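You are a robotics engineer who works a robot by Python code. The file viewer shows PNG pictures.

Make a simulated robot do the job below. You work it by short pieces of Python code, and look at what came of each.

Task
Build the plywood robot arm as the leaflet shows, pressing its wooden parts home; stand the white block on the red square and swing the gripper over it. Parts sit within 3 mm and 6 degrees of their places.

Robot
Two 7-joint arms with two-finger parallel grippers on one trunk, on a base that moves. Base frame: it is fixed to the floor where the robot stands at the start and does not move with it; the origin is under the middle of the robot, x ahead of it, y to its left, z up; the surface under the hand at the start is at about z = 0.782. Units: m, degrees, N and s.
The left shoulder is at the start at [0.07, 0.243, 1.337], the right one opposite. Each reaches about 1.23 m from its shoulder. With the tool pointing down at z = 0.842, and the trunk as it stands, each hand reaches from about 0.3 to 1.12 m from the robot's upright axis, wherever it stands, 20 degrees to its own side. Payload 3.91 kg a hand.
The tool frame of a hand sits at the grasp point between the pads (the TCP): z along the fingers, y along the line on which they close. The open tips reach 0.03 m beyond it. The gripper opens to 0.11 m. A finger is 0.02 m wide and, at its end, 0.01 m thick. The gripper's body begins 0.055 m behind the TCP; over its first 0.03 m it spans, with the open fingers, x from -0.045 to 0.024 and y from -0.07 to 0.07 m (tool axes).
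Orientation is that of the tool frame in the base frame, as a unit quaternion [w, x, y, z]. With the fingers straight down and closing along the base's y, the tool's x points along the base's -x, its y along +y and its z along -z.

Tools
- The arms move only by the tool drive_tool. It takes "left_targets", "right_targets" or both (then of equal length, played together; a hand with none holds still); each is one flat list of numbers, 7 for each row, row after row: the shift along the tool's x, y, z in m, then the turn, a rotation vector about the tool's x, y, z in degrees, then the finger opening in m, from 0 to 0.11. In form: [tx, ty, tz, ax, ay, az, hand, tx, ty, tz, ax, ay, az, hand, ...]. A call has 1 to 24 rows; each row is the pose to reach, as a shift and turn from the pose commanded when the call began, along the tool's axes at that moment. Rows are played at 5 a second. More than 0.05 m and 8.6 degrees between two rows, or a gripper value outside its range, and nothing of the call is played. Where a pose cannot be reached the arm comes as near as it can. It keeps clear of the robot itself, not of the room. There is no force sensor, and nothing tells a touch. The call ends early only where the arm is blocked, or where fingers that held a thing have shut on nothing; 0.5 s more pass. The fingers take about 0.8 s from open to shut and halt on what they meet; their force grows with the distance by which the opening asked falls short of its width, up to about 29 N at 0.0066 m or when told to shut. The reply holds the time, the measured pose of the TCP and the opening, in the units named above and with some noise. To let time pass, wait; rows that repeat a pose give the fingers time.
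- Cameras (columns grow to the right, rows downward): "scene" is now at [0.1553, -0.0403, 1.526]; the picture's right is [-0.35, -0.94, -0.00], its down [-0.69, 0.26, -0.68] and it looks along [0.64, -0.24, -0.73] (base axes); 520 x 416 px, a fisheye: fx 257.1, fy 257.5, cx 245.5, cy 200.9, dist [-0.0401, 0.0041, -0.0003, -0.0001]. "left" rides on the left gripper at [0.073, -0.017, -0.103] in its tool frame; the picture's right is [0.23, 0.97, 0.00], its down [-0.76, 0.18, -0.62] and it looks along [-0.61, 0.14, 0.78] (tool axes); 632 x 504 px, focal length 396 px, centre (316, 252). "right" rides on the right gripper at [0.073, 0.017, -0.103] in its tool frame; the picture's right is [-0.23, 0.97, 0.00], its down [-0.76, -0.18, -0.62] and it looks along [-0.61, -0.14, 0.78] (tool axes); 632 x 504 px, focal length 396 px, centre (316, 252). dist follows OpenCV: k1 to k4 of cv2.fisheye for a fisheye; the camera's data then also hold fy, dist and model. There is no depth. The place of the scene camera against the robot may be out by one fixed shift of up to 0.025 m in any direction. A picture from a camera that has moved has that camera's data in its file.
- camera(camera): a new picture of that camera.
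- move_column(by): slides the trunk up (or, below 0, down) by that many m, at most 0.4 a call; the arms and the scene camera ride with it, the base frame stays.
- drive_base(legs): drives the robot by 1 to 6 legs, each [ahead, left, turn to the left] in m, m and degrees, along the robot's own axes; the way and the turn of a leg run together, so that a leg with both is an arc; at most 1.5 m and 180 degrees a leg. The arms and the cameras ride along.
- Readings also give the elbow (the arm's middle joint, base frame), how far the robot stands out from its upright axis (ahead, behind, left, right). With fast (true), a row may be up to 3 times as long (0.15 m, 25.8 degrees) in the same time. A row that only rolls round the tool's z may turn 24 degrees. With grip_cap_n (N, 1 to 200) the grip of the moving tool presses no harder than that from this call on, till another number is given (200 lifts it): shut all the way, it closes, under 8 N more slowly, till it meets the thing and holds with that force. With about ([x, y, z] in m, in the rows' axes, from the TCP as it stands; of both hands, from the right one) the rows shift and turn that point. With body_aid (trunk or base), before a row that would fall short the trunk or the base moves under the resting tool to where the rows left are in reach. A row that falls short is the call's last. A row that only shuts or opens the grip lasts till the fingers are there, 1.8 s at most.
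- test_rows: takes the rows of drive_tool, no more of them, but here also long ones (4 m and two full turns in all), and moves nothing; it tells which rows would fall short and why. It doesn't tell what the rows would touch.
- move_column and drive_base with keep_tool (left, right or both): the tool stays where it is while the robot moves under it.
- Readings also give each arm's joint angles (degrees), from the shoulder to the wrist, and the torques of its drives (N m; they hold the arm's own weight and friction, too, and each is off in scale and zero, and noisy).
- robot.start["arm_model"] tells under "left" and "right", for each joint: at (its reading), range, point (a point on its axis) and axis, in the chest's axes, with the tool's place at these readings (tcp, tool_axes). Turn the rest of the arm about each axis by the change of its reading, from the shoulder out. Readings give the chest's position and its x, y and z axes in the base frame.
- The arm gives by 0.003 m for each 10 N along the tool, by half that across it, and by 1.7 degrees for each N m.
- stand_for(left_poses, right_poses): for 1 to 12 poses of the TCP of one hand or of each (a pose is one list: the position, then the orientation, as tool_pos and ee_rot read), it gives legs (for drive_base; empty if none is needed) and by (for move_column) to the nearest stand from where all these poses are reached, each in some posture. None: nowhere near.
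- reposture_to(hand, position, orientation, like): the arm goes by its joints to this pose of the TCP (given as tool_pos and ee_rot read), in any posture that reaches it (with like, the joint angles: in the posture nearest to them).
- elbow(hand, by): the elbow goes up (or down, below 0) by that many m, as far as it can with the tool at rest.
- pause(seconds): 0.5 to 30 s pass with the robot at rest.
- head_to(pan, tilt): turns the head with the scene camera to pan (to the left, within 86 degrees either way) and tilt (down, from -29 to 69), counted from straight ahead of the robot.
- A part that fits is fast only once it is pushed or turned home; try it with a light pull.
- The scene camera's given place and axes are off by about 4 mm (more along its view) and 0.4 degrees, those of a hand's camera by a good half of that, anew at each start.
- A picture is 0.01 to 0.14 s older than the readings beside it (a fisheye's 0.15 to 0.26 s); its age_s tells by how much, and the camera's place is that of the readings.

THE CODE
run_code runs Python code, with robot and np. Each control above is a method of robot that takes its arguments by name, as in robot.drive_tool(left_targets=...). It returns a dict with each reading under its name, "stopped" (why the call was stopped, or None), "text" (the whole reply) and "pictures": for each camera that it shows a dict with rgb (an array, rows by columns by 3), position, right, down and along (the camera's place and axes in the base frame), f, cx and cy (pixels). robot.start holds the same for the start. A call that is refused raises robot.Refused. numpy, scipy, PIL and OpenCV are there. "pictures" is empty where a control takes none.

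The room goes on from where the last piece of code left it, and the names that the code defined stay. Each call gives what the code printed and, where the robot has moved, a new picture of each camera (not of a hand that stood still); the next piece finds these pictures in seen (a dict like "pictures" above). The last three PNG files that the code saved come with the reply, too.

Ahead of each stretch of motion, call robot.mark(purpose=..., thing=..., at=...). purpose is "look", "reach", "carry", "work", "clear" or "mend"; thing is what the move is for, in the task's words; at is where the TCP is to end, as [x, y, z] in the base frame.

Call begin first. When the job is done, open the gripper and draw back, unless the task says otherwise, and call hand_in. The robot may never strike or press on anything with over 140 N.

Request:
begin()

```text
The code runs in /workdir/runs/start0.
t: 0.0
left_tool_pos: [0.8871, 0.0205, 1.0139]
left_ee_rot: [0.0, 0.0, 1.0, 0.001]
left_grip_width: 0.11
left_joint angles: [50.6, 8.3, -37.3, 80.1, 36.9, -115.8, 39.0]
left_joint torques: [48.09, 0.52, 6.41, 9.32, -0.19, 0.05, -0.43]
left_elbow: [0.5062, 0.3003, 1.0168]
right_tool_pos: [0.5876, -0.4489, 1.0723]
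right_ee_rot: [0.0, 0.0, 1.0, 0.0]
right_grip_width: 0.11
right_joint angles: [28.7, 71.3, -28.1, 124.6, -102.9, 100.5, -137.7]
right_joint torques: [28.52, 25.21, 17.54, 3.98, -0.12, 0.08, 0.11]
right_elbow: [0.19, -0.7475, 1.1874]
trunk travel left (down, up): [-0.782, 0.158]
robot x, y, heading: [0.0035, -0.0037, -0.1]
stands out: [0.954, 0.27, 0.387, 0.85]
chest position: [0.0114, -0.0053, 1.3346]
chest axes: [[1.0, 0.0, -0.0088], [0.0, 1.0, 0.0038], [0.0088, -0.0038, 1.0]]
head pan, tilt: [-20.6, 46.6]
at 0 s; pictures: scene, right, left
```

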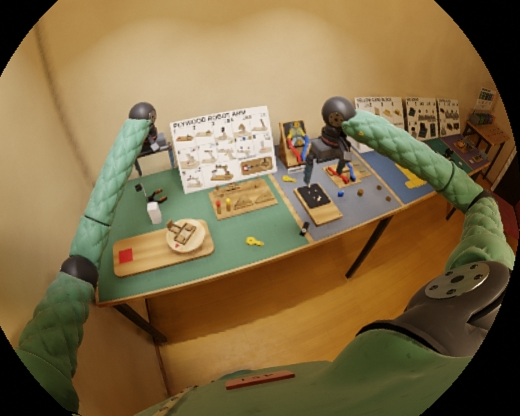

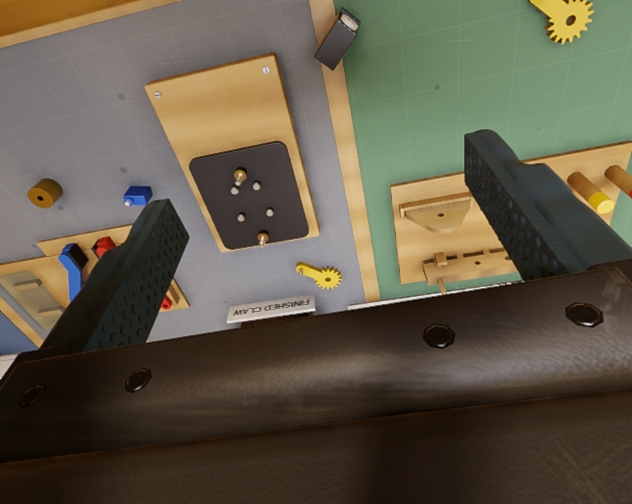

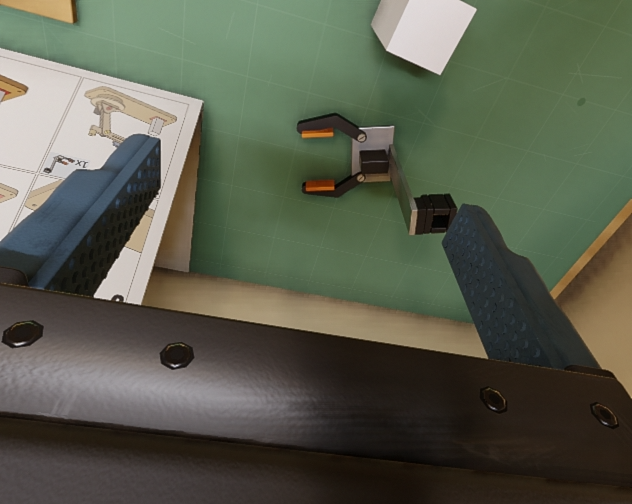

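```python
from PIL import Image
import cv2
print(robot.start.keys())
for k,v in robot.start.items():
    if k not in ('pictures','text'): print(k,v)
for k,p in robot.start['pictures'].items():
    print(k,{a:b for a,b in p.items() if a!='rgb'})
p=robot.start['pictures']['scene']
im=Image.fromarray(p['rgb'])
im.crop((100,90,310,290)).resize((1260,1200),Image.BICUBIC).save('a.png')
```

```text
dict_keys(['stopped', 'text', 't', 'left_tool_pos', 'left_ee_rot', 'left_grip_width', 'left_joint angles', 'left_joint torques', 'left_elbow', 'right_tool_pos', 'right_ee_rot', 'right_grip_width', 'right_joint angles', 'right_joint torques', 'right_elbow', 'trunk travel left (down, up)', 'robot x, y, heading', 'stands out', 'chest position', 'chest axes', 'head pan, tilt', 'pictures', 'arm_model'])
stopped None
t 0.0
left_tool_pos [0.8871, 0.0205, 1.0139]
left_ee_rot [0.0, 0.0, 1.0, 0.001]
left_grip_width 0.11
left_joint angles [50.6, 8.3, -37.3, 80.1, 36.9, -115.8, 39.0]
left_joint torques [48.09, 0.52, 6.41, 9.32, -0.19, 0.05, -0.43]
left_elbow [0.5062, 0.3003, 1.0168]
right_tool_pos [0.5876, -0.4489, 1.0723]
right_ee_rot [0.0, 0.0, 1.0, 0.0]
right_grip_width 0.11
right_joint angles [28.7, 71.3, -28.1, 124.6, -102.9, 100.5, -137.7]
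right_joint torques [28.52, 25.21, 17.54, 3.98, -0.12, 0.08, 0.11]
right_elbow [0.19, -0.7475, 1.1874]
trunk travel left (down, up) [-0.782, 0.158]
robot x, y, heading [0.0035, -0.0037, -0.1]
stands out [0.954, 0.27, 0.387, 0.85]
chest position [0.0114, -0.0053, 1.3346]
chest axes [[1.0, 0.0, -0.0088], [0.0, 1.0, 0.0038], [0.0088, -0.0038, 1.0]]
head pan, tilt [-20.6, 46.6]
arm_model {'left': {'at': [50.57, 8.32, -37.32, 80.06, 36.9, -115.77, 39.01], 'range': [[-66.0, 170.0], [-23.0, 147.0], [-147.0, 147.0], [2.0, 144.0], [-164.0, 164.0], [-115.0, 115.0], [-172.0, 172.0]], 'point': [[0.0582, 0.1609, 0.0007], [0.0582, 0.2475, 0.0003], [0.1831, 0.2706, -0.1006], [0.4956, 0.3023, -0.3151], [0.6307, 0.2212, -0.2696], [0.8657, 0.0297, -0.1169], [0.8666, 0.0294, -0.1719]], 'axis': [[0.0, -1.0, 0.0038], [0.6283, 0.0029, 0.778], [-0.7698, -0.1423, 0.6222], [-0.2914, -0.7889, -0.541], [-0.6922, 0.5642, -0.45], [-0.6295, -0.777, -0.006], [-0.017, 0.006, 0.9998]], 'slides': [False, False, False, False, False, False, False], 'tcp': [0.8689, 0.0286, -0.3068], 'tool_axes': [[-0.9999, -0.0001, -0.017], [0.0001, 1.0, -0.006], [0.017, -0.006, -0.9998]]}, 'right': {'at': [28.74, 71.34, -28.12, 124.64, -102.89, 100.55, -137.69], 'range': [[-66.0, 170.0], [-23.0, 147.0], [-147.0, 147.0], [2.0, 144.0], [-164.0, 164.0], [-115.0, 115.0], [-172.0, 172.0]], 'point': [[0.0582, -0.1508, 0.0018], [0.0582, -0.2375, 0.0022], [0.0836, -0.3913, -0.0425], [0.1794, -0.7448, -0.1454], [0.3207, -0.6646, -0.1226], [0.5664, -0.4394, -0.058], [0.5672, -0.4398, -0.113]], 'axis': [[0.0, -1.0, 0.0038], [-0.8725, -0.0018, -0.4886], [0.1563, -0.9485, -0.2756], [0.003, -0.2786, 0.9604], [0.7238, 0.6633, 0.1902], [-0.6733, 0.7392, -0.0157], [0.016, -0.0067, -0.9998]], 'slides': [False, False, False, False, False, False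, False], 'tcp': [0.5694, -0.4407, -0.248], 'tool_axes': [[-0.9999, -0.0004, -0.016], [-0.0002, 1.0, -0.0067], [0.016, -0.0067, -0.9998]]}}
scene {'position': array([ 0.1553, -0.0403,  1.526 ]), 'right': array([-3.519e-01, -9.360e-01, -4.000e-04]), 'down': array([-0.6859,  0.2582, -0.6803]), 'along': array([ 0.6369, -0.2391, -0.7329]), 'f': 257.1, 'cx': 245.5, 'cy': 200.9, 'fy': 257.5, 'dist': array([-0.0401,  0.0041, -0.0003, -0.0001]), 'model': 'fisheye', 'age_s': 0.188}
right {'position': array([ 0.5145, -0.4321,  1.1758]), 'right': array([2.258e-01, 9.741e-01, 8.000e-04]), 'down': array([ 0.7631, -0.1774,  0.6213]), 'along': array([ 0.6054, -0.1397, -0.7835]), 'f': 396.4, 'cx': 316.0, 'cy': 252.0, 'age_s': 0.042}
left {'position': array([0.8142, 0.0046, 1.1166]), 'right': array([-0.228 ,  0.9736,  0.0016]), 'down': array([0.7623, 0.1775, 0.6224]), 'along': array([ 0.6057,  0.1432, -0.7827]), 'f': 396.4, 'cx': 316.0, 'cy': 252.0, 'age_s': 0.04}
at 0 s; pictures: a.png
```

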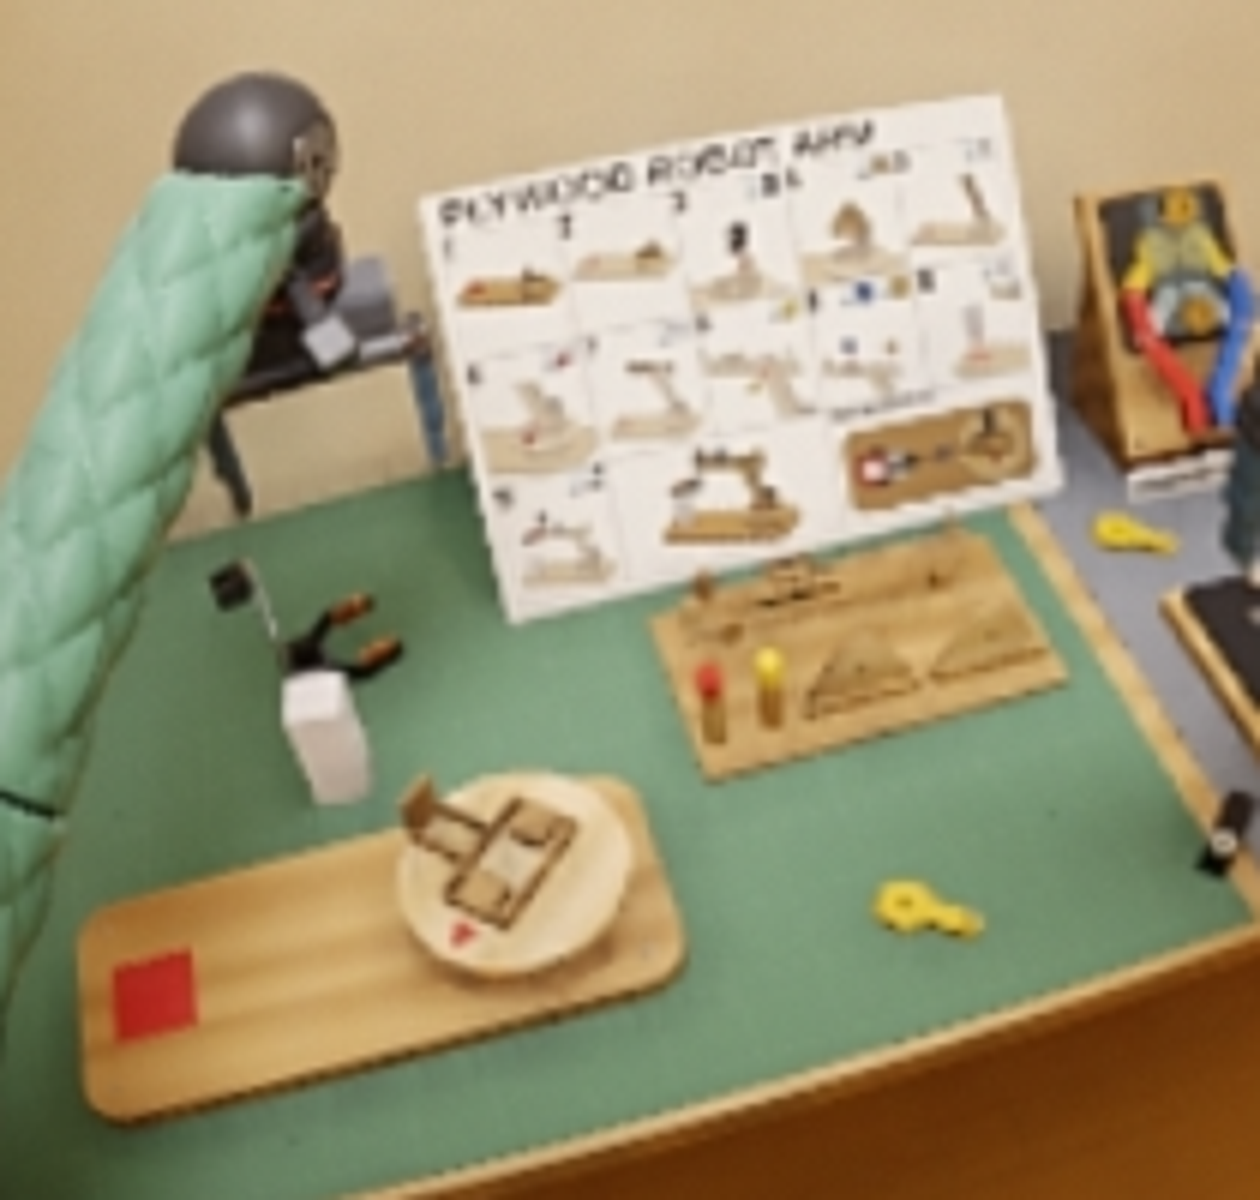

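```python
from scipy.spatial.transform import Rotation as Rot
from scipy.optimize import least_squares
np.set_printoptions(precision=4,suppress=True,linewidth=160)
def ray(p,u,v):
    if p.get('model')=='fisheye':
        K=np.array([[p['f'],0,p['cx']],[0,p['fy'],p['cy']],[0,0,1]])
        x,y=cv2.fisheye.undistortPoints(np.array([[[u,v]]],float),K,np.array(p['dist'],float))[0,0]
    else:
        x,y=(u-p['cx'])/p['f'],(v-p['cy'])/p['f']
    d=x*np.array(p['right'])+y*np.array(p['down'])+np.array(p['along'])
    return np.array(p['position']),d/np.linalg.norm(d)
def onz(p,u,v,z):
    o,d=ray(p,u,v); return o+d*(z-o[2])/d[2]
def proj(p,P):
    P=np.atleast_2d(np.array(P,float))-np.array(p['position'])
    c=np.stack([P@np.array(p['right']),P@np.array(p['down']),P@np.array(p['along'])],1)
    if p.get('model')=='fisheye':
        r=np.hypot(c[:,0],c[:,1]); th=np.arctan2(r,c[:,2]); k=p['dist']
        td=th*(1+k[0]*th**2+k[1]*th**4+k[2]*th**6+k[3]*th**8)
        return np.stack([p['cx']+p['f']*td*c[:,0]/r,p['cy']+p['fy']*td*c[:,1]/r],1)
    return np.stack([p['cx']+p['f']*c[:,0]/c[:,2],p['cy']+p['f']*c[:,1]/c[:,2]],1)
def tri(*obs):
    A=np.zeros((3,3));b=np.zeros(3);rs=[]
    for p,u,v in obs:
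        o,d=ray(p,u,v);M=np.eye(3)-np.outer(d,d);A+=M;b+=M@o;rs.append((o,M))
    X=np.linalg.solve(A,b)
    return X,[round(float(np.linalg.norm(M@(X-o)))*1000,2) for o,M in rs]
S0=robot.start['pictures']['scene'];L0=robot.start['pictures']['left'];R0=robot.start['pictures']['right']
def c2s(x,y): return 100+(x+.5)/6-.5, 90+(y+.5)/6-.5
for n,(x,y,z) in dict(leafBL=(512,625,.782),leafBR=(1062,492,.782),red=(155,995,.795),turn=(515,870,.82),block=(340,800,.782),trayFL=(710,780,.79),trayFR=(1068,680,.79),trayBL=(650,622,.79),trayBR=(985,535,.79),redpin=(715,738,.79),yelpin=(770,722,.79),gear=(905,905,.785),baseFL=(90,1130,.79),baseFR=(695,980,.79),baseBR=(635,765,.79),baseBL=(75,915,.79)).items():
    print(n,onz(S0,*c2s(x,y),z))
print(tri((S0,*c2s(512,625)),(L0,203,100)))
print(onz(L0,203,100,.782),onz(L0,190,271,.782))
print(robot.start['text'])
import inspect
print([m for m in dir(robot) if not m.startswith('_')])
```

```text
leafBL [ 0.928  -0.0623  0.782 ]
leafBR [ 0.9199 -0.4757  0.782 ]
red [0.6942 0.2117 0.795 ]
turn [ 0.6942 -0.0228  0.82  ]
block [0.8147 0.0773 0.782 ]
trayFL [ 0.743  -0.1524  0.79  ]
trayFR [ 0.7408 -0.3937  0.79  ]
trayBL [ 0.8881 -0.1528  0.79  ]
trayBR [ 0.888  -0.3986  0.79  ]
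redpin [ 0.7743 -0.165   0.79  ]
yelpin [ 0.7748 -0.2016  0.79  ]
gear [ 0.6184 -0.2323  0.785 ]
baseFL [0.6168 0.2646 0.79  ]
baseFR [ 0.6084 -0.1027  0.79  ]
baseBR [ 0.7706 -0.1116  0.79  ]
baseBL [0.7741 0.2654 0.79  ]
(array([ 0.943 , -0.0636,  0.7681]), [0.89, 0.89])
[ 0.9381 -0.0617  0.782 ] [ 1.1316 -0.0655  0.782 ]
t: 0.0
left_tool_pos: [0.8871, 0.0205, 1.0139]
left_ee_rot: [0.0, 0.0, 1.0, 0.001]
left_grip_width: 0.11
left_joint angles: [50.6, 8.3, -37.3, 80.1, 36.9, -115.8, 39.0]
left_joint torques: [48.09, 0.52, 6.41, 9.32, -0.19, 0.05, -0.43]
left_elbow: [0.5062, 0.3003, 1.0168]
right_tool_pos: [0.5876, -0.4489, 1.0723]
right_ee_rot: [0.0, 0.0, 1.0, 0.0]
right_grip_width: 0.11
right_joint angles: [28.7, 71.3, -28.1, 124.6, -102.9, 100.5, -137.7]
right_joint torques: [28.52, 25.21, 17.54, 3.98, -0.12, 0.08, 0.11]
right_elbow: [0.19, -0.7475, 1.1874]
trunk travel left (down, up): [-0.782, 0.158]
robot x, y, heading: [0.0035, -0.0037, -0.1]
stands out: [0.954, 0.27, 0.387, 0.85]
chest position: [0.0114, -0.0053, 1.3346]
chest axes: [[1.0, 0.0, -0.0088], [0.0, 1.0, 0.0038], [0.0088, -0.0038, 1.0]]
head pan, tilt: [-20.6, 46.6]
['Refused', 'start']
at 0 s; pictures: none, as the robot has not moved
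```

```python
def ony(p,u,v,y):
    o,d=ray(p,u,v); return o+d*(y-o[1])/d[1]
print(ony(S0,*c2s(420,195),-.062),ony(S0,*c2s(1002,95),-.477))
print(ony(L0,143,303,-.062))
def q2R(q): return Rot.from_quat([q[1],q[2],q[3],q[0]])
def R2q(R):
    q=R.as_quat(); return [float(q[3]),float(q[0]),float(q[1]),float(q[2])]
DOWN=q2R([0,0,1,0])
cmd={h:dict(p=np.array(robot.start[h+'_tool_pos']),R=q2R(robot.start[h+'_ee_rot']),g=0.11) for h in ('left','right')}
last=robot.start
def rows_for(h,poses):
    c=cmd[h];out=[]
    for p,R,g in poses:
        out+=list(c['R'].inv().apply(np.array(p)-c['p']))+list(np.degrees((c['R'].inv()*R).as_rotvec()))+[float(np.clip(g,0,.11))]
    return [float(x) for x in out]
def path(h,wps,v=0.04,w=7.5,n=None,smooth=True):
    # wps: list of (p,R,g); returns eased poses along the polyline, corners rounded a little
    c=cmd[h];P=[(c['p'],c['R'],c['g'])]
    for p,R,g in wps:
        P.append((P[-1][0] if p is None else np.array(p,float),P[-1][1] if R is None else R,P[-1][2] if g is None else g))
    L=[max(np.linalg.norm(b[0]-a[0])/v,np.degrees((a[1].inv()*b[1]).magnitude())/w,1e-3) for a,b in zip(P,P[1:])]
    T=sum(L);cum=np.r_[0,np.cumsum(L)]
    if n is None: n=max(1,int(np.ceil(T+(1.0 if smooth and T>1 else 0))))
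    wt=np.ones(n)
    if smooth and n>=3: wt[0]=wt[-1]=0.5
    s=np.cumsum(wt)/wt.sum()*T
    out=[]
    for x in s:
        i=min(max(np.searchsorted(cum,x-1e-9)-1,0),len(L)-1);t=min((x-cum[i])/L[i],1)
        a,b=P[i],P[i+1]
        out.append((a[0]+t*(b[0]-a[0]),a[1]*Rot.from_rotvec(t*(a[1].inv()*b[1]).as_rotvec()),a[2]+t*(b[2]-a[2])))
    return out
def show(r,hs):
    for h in hs:
        p=np.array(r[h+'_tool_pos']);R=q2R(r[h+'_ee_rot'])
        print(h,'t',r['t'],'pos',p,'err mm',np.round((p-cmd[h]['p'])*1000,1),'rot err',np.round(np.degrees((R*cmd[h]['R'].inv()).as_rotvec()),2),'grip',r[h+'_grip_width'],'stop',r['stopped'])
def play(h,poses,quiet=False,**kw):
    global last
    for i in range(0,len(poses),24):
        ch=poses[i:i+24]
        r=robot.drive_tool(**{h+'_targets':rows_for(h,ch)},**kw);last=r
        cmd[h]=dict(p=np.array(ch[-1][0],float),R=ch[-1][1],g=ch[-1][2])
        if r['stopped']:
            print(r['text']);show(r,[h])
            cmd[h]=dict(p=np.array(r[h+'_tool_pos']),R=q2R(r[h+'_ee_rot']),g=ch[-1][2]);return r
    if not quiet: show(r,[h])
    return r
def go(h,wps,v=0.04,w=7.5,n=None,**kw): return play(h,path(h,wps,v,w,n),**kw)
def test(h,wps,v=0.04,w=7.5):
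    ps=path(h,wps,v,w)
    if len(ps)>24: ps=path(h,wps,v,w,n=24,smooth=False)
    r=robot.test_rows(**{h+'_targets':rows_for(h,ps)});print(r['text']);return r
CAM={}
for h in ('left','right'):
    p=robot.start['pictures'][h];R=cmd[h]['R'].inv()
    CAM[h]={k:R.apply(p[k]) for k in ('right','down','along')};CAM[h]['position']=R.apply(p['position']-cmd[h]['p'])
def vcam(h,p,R):
    c={k:R.apply(v) for k,v in CAM[h].items()};c['position']=c['position']+p;c.update(f=396.4,cx=316,cy=252);return c
def Rz(a): return Rot.from_euler('z',a,degrees=True)
def Ry(a): return Rot.from_euler('y',a,degrees=True)
def Rx(a): return Rot.from_euler('x',a,degrees=True)
print(CAM)
```

```text
[ 0.9326 -0.062   1.1196] [ 1.0621 -0.477   1.0432]
[ 1.0209 -0.062   0.9357]
{'left': {'right': array([0.228 , 0.9736, 0.0003]), 'down': array([-0.7623,  0.1787, -0.622 ]), 'along': array([-0.6057,  0.1416,  0.783 ]), 'position': array([ 0.0729, -0.0157, -0.1027])}, 'right': {'right': array([-0.2258,  0.9741, -0.0008]), 'down': array([-0.7631, -0.1774, -0.6213]), 'along': array([-0.6054, -0.1397,  0.7835]), 'position': array([ 0.0731,  0.0168, -0.1035])}}
at 0 s; pictures: none, as the robot has not moved
```

```python
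up=np.array([np.sin(np.radians(28)),0,np.cos(np.radians(28))]);LB=np.array([0.937,-0.062,0.782])
def leaf(s,t): return LB+np.array([0,-1,0])*s+up*t
R1=Rz(8)*Ry(-32)*DOWN*Rz(-8)
for y in (-.36,-.17):
  p1=np.array([0.835,y,1.04])
  c=vcam('right',p1,R1);print(c['position'])
  print(np.round(proj(c,[leaf(s,t) for t in (0,.135,.27) for s in (0,.105,.21,.315,.42)])).reshape(3,10))
test('right',[([0.835,-.37,1.04],R1,None),([0.835,-.19,1.04],R1,None)]);
```

```text
[ 0.717  -0.3701  1.0882]
[[647. -10. 528. -14. 402. -18. 270. -22. 131. -26.]
 [630. 155. 517. 155. 399. 155. 275. 156. 144. 156.]
 [616. 302. 508. 306. 396. 309. 279. 314. 156. 318.]]
[ 0.717  -0.1801  1.0882]
[[ 427.  -17.  296.  -21.  158.  -25.   13.  -29. -141.  -34.]
 [ 422.  155.  299.  156.  169.  156.   33.  157. -110.  157.]
 [ 418.  309.  301.  313.  180.  317.   52.  321.  -83.  326.]]
every row is in reach
at 0 s; pictures: scene
```

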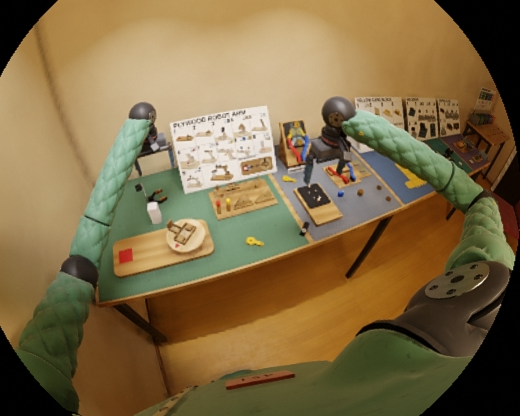

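```python
R1=Rz(8)*Ry(-32)*DOWN*Rz(-8)
robot.mark(purpose='look',thing='leaflet',at=[0.82,-.365,1.035])
r=go('right',[([0.82,-.365,1.035],R1,None)])
PIC={}
def snap(cam,name,n=1):
    ps=[robot.camera(camera=cam)['pictures'][cam] for i in range(n)]
    p=dict(ps[-1]);p['rgb']=np.mean([q['rgb'] for q in ps],0).round().astype(np.uint8)
    for k in ('position','right','down','along'): p[k]=np.mean([q[k] for q in ps],0)
    PIC[name]=p;return p
def crop(p,box,k,fn,rot=False):
    im=Image.fromarray(p['rgb']).crop(box);im=im.resize((int(im.width*k),int(im.height*k)),Image.LANCZOS)
    if rot: im=im.rotate(180)
    im.save(fn)
p=snap('right','leafR',4)
crop(p,(100,0,560,350),3.3,'a.png',True)
```

```text
right t 2.7 pos [ 0.8201 -0.3629  1.0348] err mm [ 0.1  2.1 -0.2] rot err [ 0.03 -0.04 -0.09] grip 0.11 stop None
at 3 s; pictures: scene, right, a.png
```

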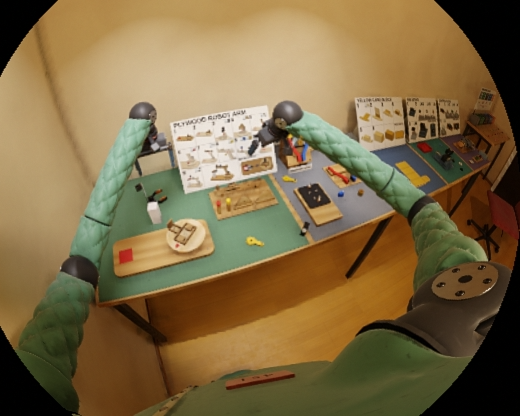

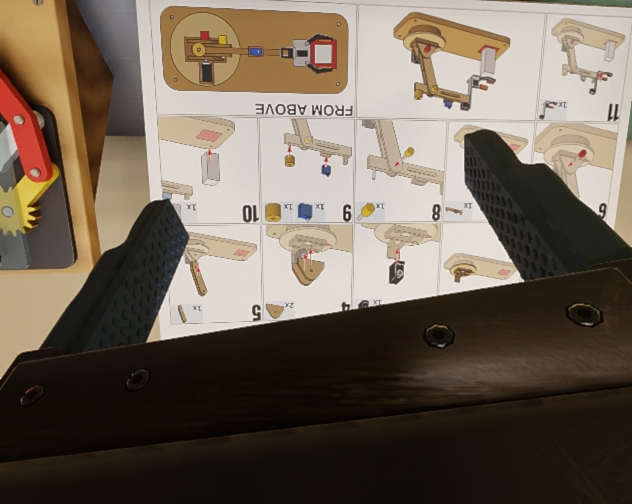

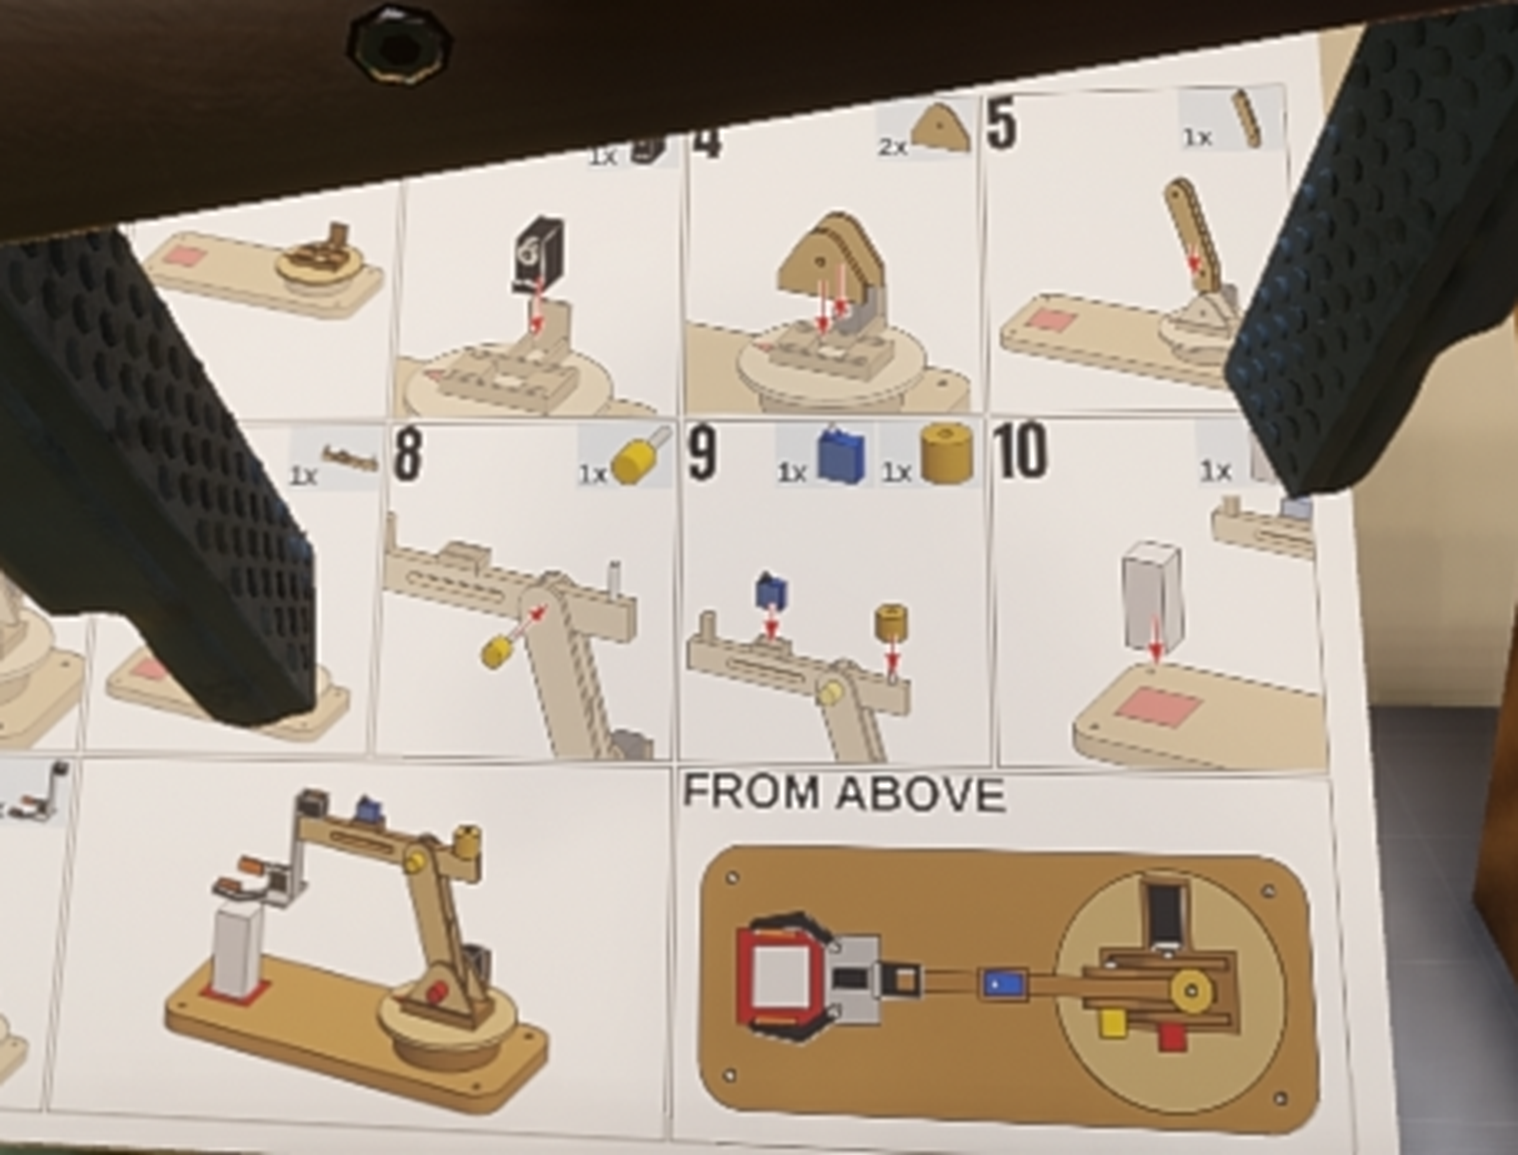

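```python
p2=np.array([0.885,-.205,1.045])
c=vcam('right',p2,R1)
print(np.round(proj(c,[leaf(s,t) for t in (0,.09,.18,.27) for s in (0,.085,.17,.25,.34)])).reshape(4,10))
print(np.round(proj(PIC['leafR'],[leaf(s,t) for t in (0,.09,.18,.27) for s in (0,.085,.17,.25,.42)])).reshape(4,10))
robot.mark(purpose='look',thing='leaflet',at=list(p2))
r=go('right',[(p2,R1,None)])
p=snap('right','leafL',4)
crop(p,(60,0,560,350),3,'a.png',True)
```

```text
[[ 498.  -90.  378.  -96.  252. -102.  127. -108.  -21. -114.]
 [ 491.   47.  376.   45.  256.   43.  138.   41.   -3.   38.]
 [ 485.  173.  375.  174.  260.  174.  147.  175.   14.  176.]
 [ 479.  288.  374.  291.  264.  295.  156.  298.   29.  302.]]
[[640.   9. 547.   7. 450.   4. 356.   2. 142.  -3.]
 [629. 116. 539. 116. 446. 116. 355. 116. 151. 116.]
 [619. 216. 533. 218. 443. 220. 355. 221. 159. 225.]
 [610. 309. 526. 312. 440. 316. 355. 319. 166. 326.]]
right t 4.4 pos [ 0.8847 -0.2054  1.0475] err mm [-0.3 -0.4  2.5] rot err [ 0.06 -0.04 -0.2 ] grip 0.11 stop None
at 4 s; pictures: scene, right, a.png
```

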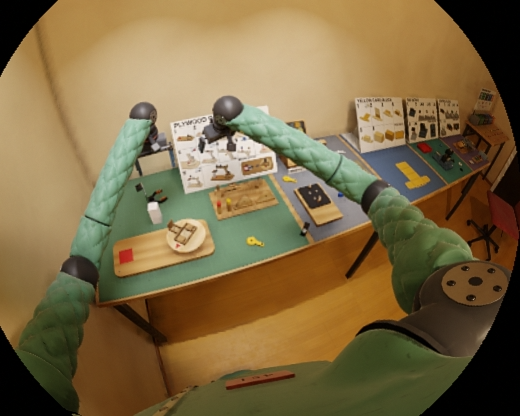

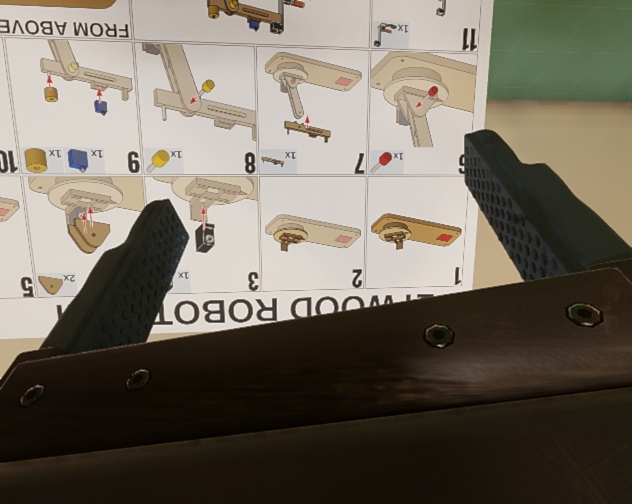

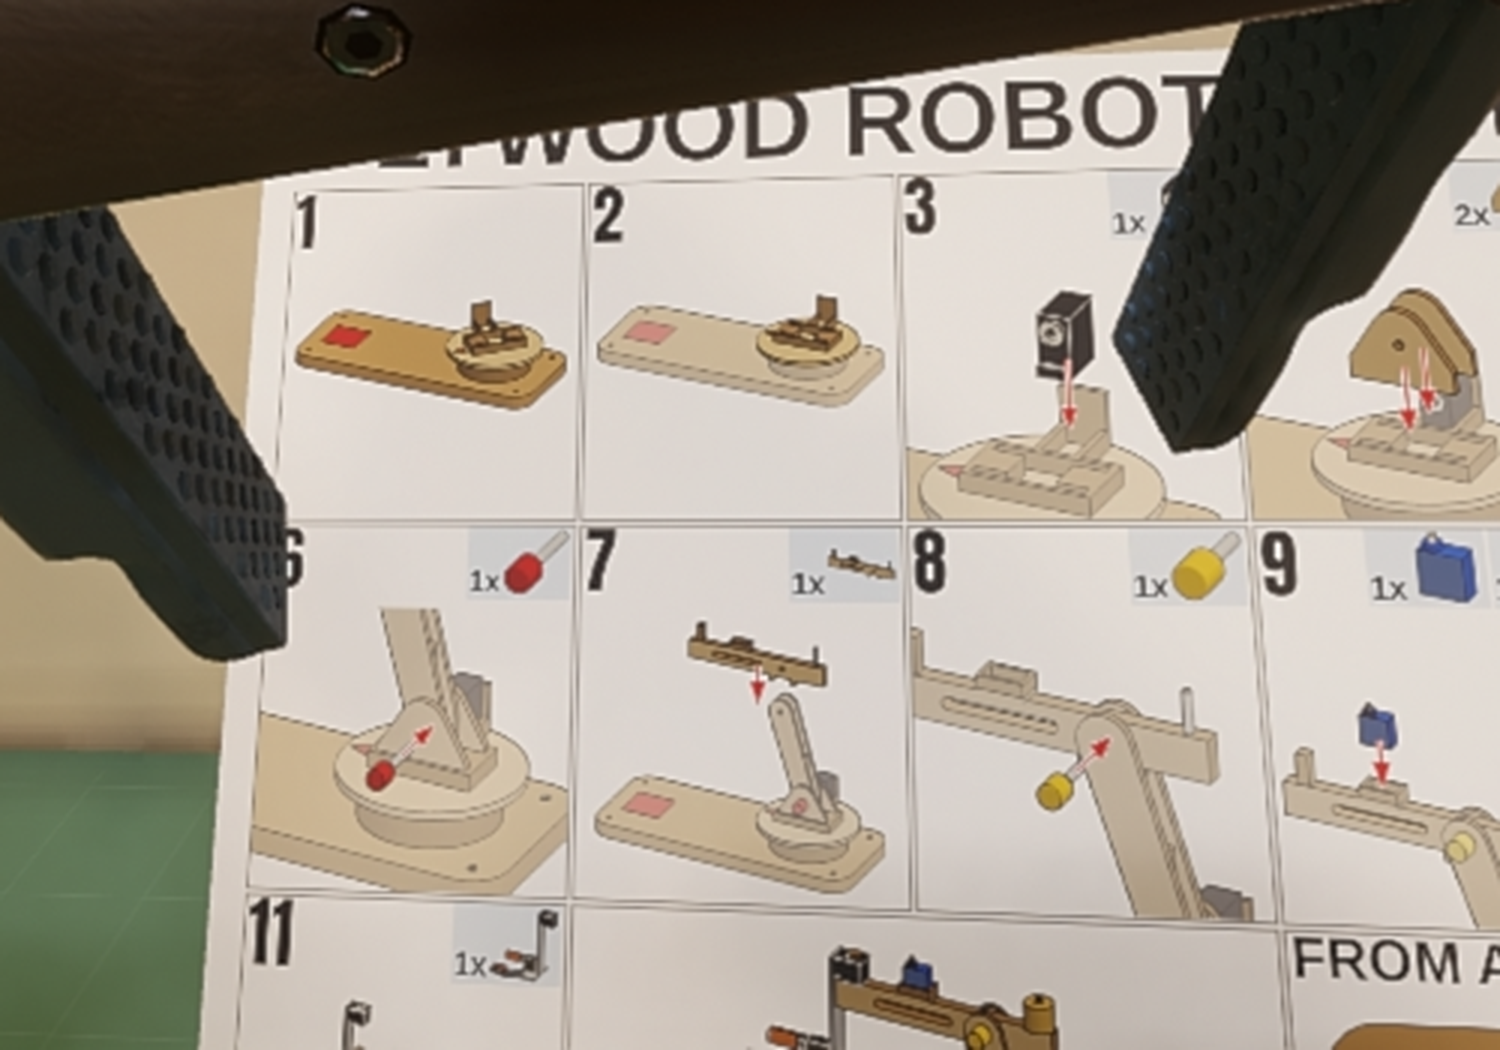

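```python
def sheet(items,k,fn,cols=3,rot=True):
    ims=[]
    for p,box in items:
        im=Image.fromarray(p['rgb']).crop(box);s=k/max(im.size);im=im.resize((int(im.width*s),int(im.height*s)),Image.BICUBIC)
        ims.append(im.rotate(180) if rot else im)
    W=Image.new('RGB',(k*cols,k*((len(ims)+cols-1)//cols)))
    for i,im in enumerate(ims): W.paste(im,(k*(i%cols),k*(i//cols)))
    W.save(fn)
A,B=PIC['leafR'],PIC['leafL']
sheet([(B,(165,172,255,262)),(A,(262,220,352,310)),(A,(170,220,260,310)),(B,(375,50,475,150))],700,'a.png',2)
sheet([(B,(260,45,365,150)),(B,(135,40,258,163)),(B,(30,35,135,140)),(L0,(40,70,195,190))],700,'b.png',2)
crop(A,(155,0,540,115),4.5,'c.png',True)
```

```text
at 4 s; pictures: a.png, b.png, c.png
```

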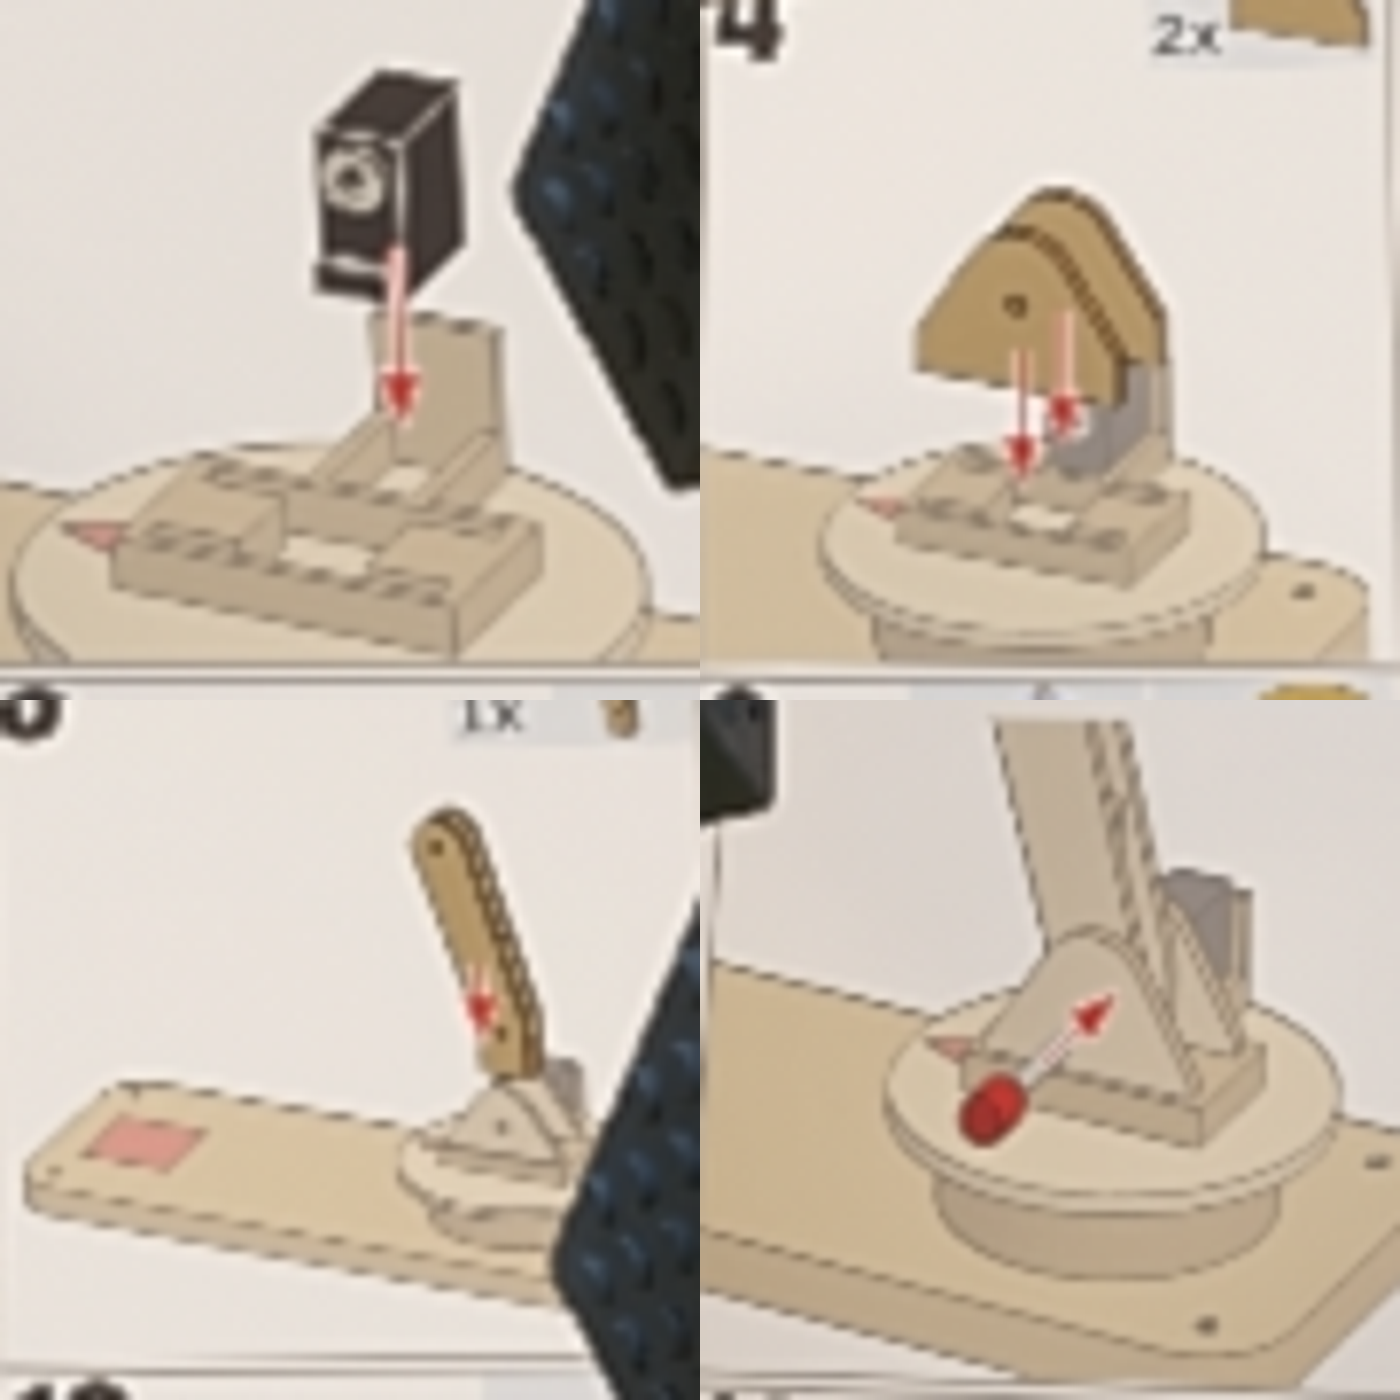

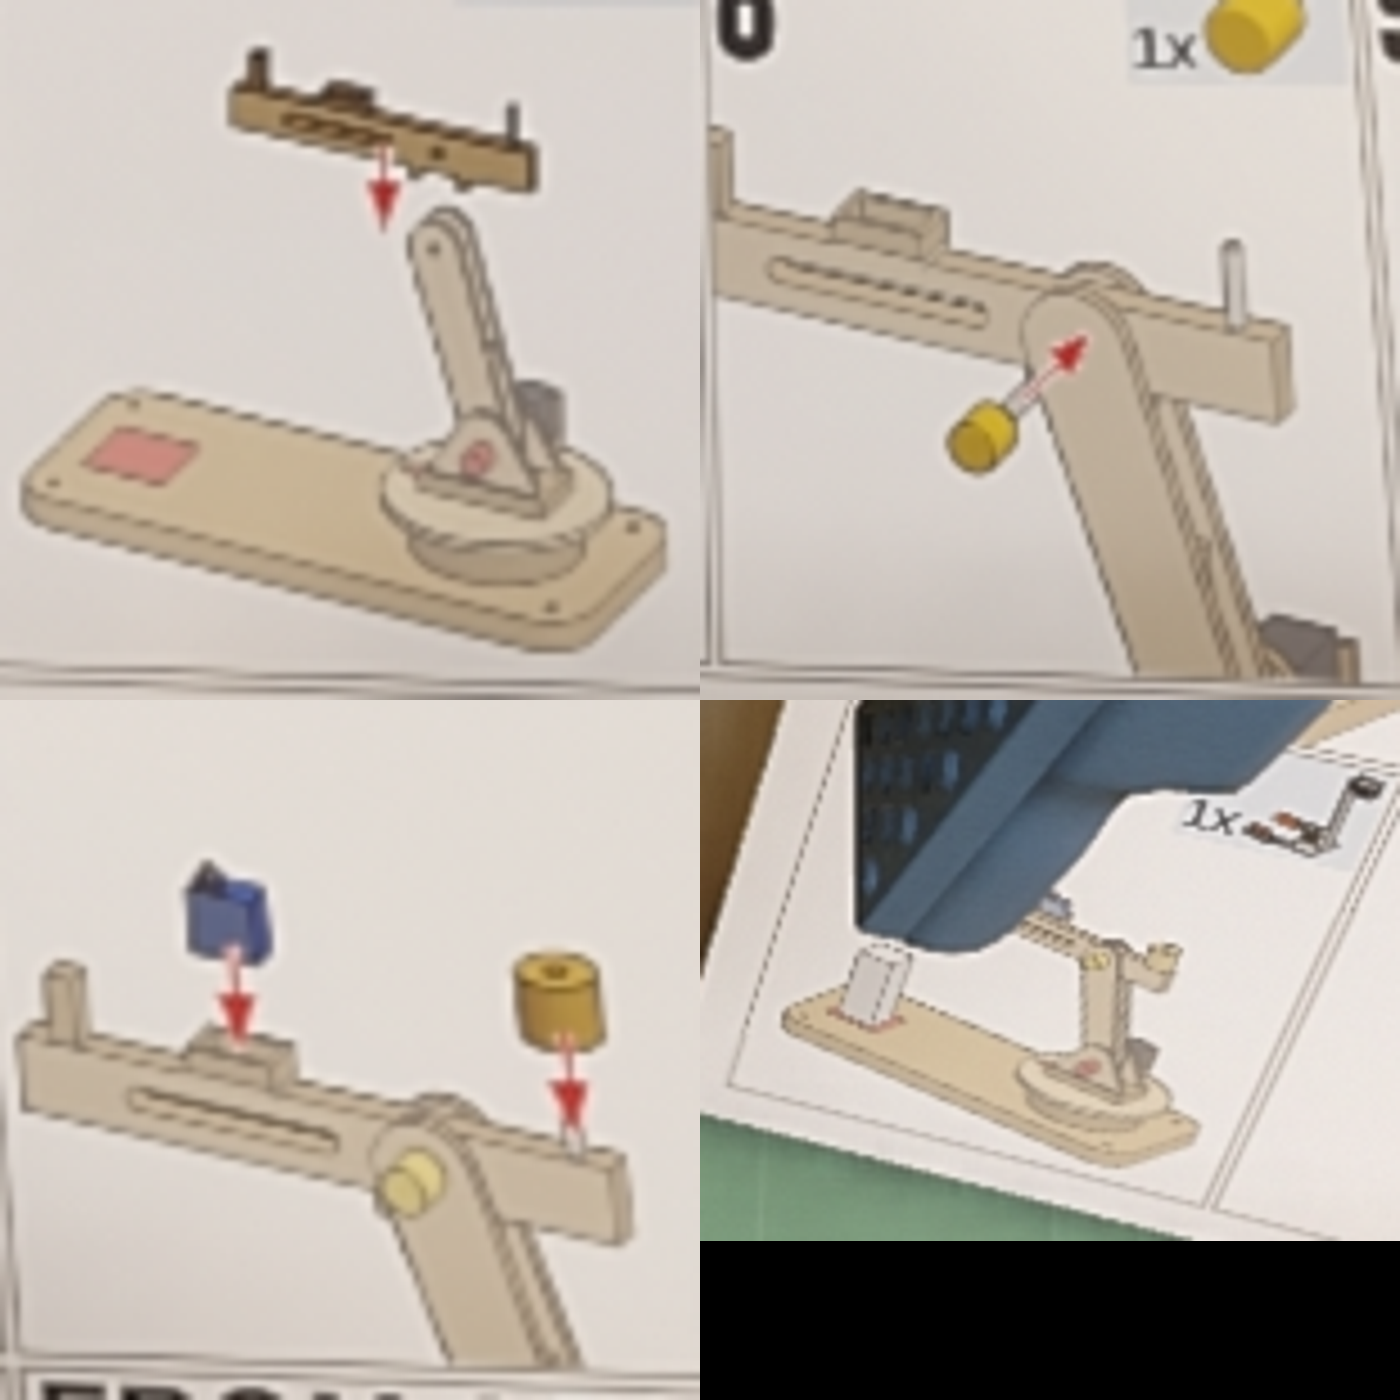

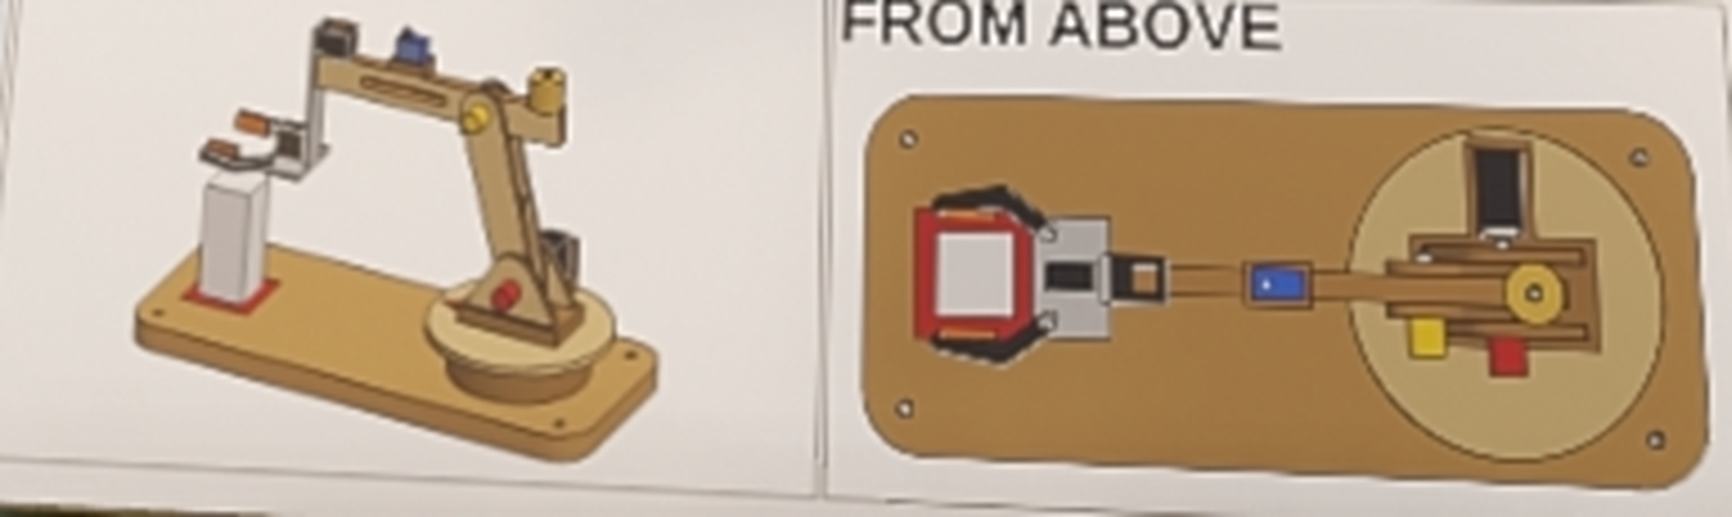

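```python
rs=[robot.camera(camera='right') for i in range(8)]
print(rs[0].keys()); print(rs[0]['text'])
for r in rs: print(r.get('t'),r.get('right_tool_pos'),r.get('right_ee_rot'),r['pictures']['right']['position'],r['pictures']['right']['along'])
print(vcam('right',cmd['right']['p'],cmd['right']['R']))
print(last['text'])
sheet([(A,(540,10,632,125)),(R0,(300,0,380,80)),(R0,(10,140,170,260)),(R0,(380,130,632,310))],700,'a.png',2)
sheet([(L0,(280,0,500,250))],1000,'b.png',1)
```

```text
dict_keys(['stopped', 'text', 'taken', 'pictures'])
taken
None None None [ 0.7655 -0.2145  1.0946] [ 0.939   0.0742 -0.3357]
None None None [ 0.7655 -0.2145  1.0946] [ 0.939   0.0742 -0.3357]
None None None [ 0.7655 -0.2145  1.0946] [ 0.939   0.0742 -0.3357]
None None None [ 0.7655 -0.2145  1.0946] [ 0.939   0.0742 -0.3357]
None None None [ 0.7655 -0.2145  1.0946] [ 0.939   0.0742 -0.3357]
None None None [ 0.7655 -0.2145  1.0946] [ 0.939   0.0742 -0.3357]
None None None [ 0.7655 -0.2145  1.0946] [ 0.939   0.0742 -0.3357]
None None None [ 0.7655 -0.2145  1.0946] [ 0.939   0.0742 -0.3357]
{'right': array([-0.0651,  0.9967,  0.0473]), 'down': array([ 0.339 , -0.0225,  0.9404]), 'along': array([ 0.9385,  0.0773, -0.3365]), 'position': array([ 0.767 , -0.2151,  1.0932]), 'f': 396.4, 'cx': 316, 'cy': 252}
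t: 4.4
left_tool_pos: [0.8867, 0.0201, 1.014]
left_ee_rot: [-0.001, 0.0, 1.0, 0.002]
left_grip_width: 0.11
left_joint angles: [50.5, 8.2, -37.5, 80.4, 36.8, -116.0, 39.3]
left_joint torques: [48.3, -0.79, 7.05, 10.16, -0.23, 0.06, -0.46]
left_elbow: [0.5047, 0.2987, 1.0156]
right_tool_pos: [0.8847, -0.2054, 1.0475]
right_ee_rot: [0.276, -0.132, 0.952, 0.0]
right_grip_width: 0.11
right_joint angles: [49.7, 37.1, -46.9, 102.1, -139.3, 84.0, -150.8]
right_joint torques: [52.36, 8.61, 17.14, 7.92, -0.5, -0.42, 0.08]
right_elbow: [0.4301, -0.548, 1.0653]
right joints allow a turn about the tool's z of: [350.0, -30.0]
trunk travel left (down, up): [-0.782, 0.158]
robot x, y, heading: [0.0035, -0.0037, -0.1]
stands out: [0.954, 0.27, 0.388, 0.648]
chest position: [0.0151, -0.0027, 1.337]
chest axes: [[0.9999, -0.0001, -0.0108], [0.0001, 1.0, 0.0018], [0.0108, -0.0018, 0.9999]]
head pan, tilt: [-20.6, 46.6]
at 4 s; pictures: a.png, b.png
```

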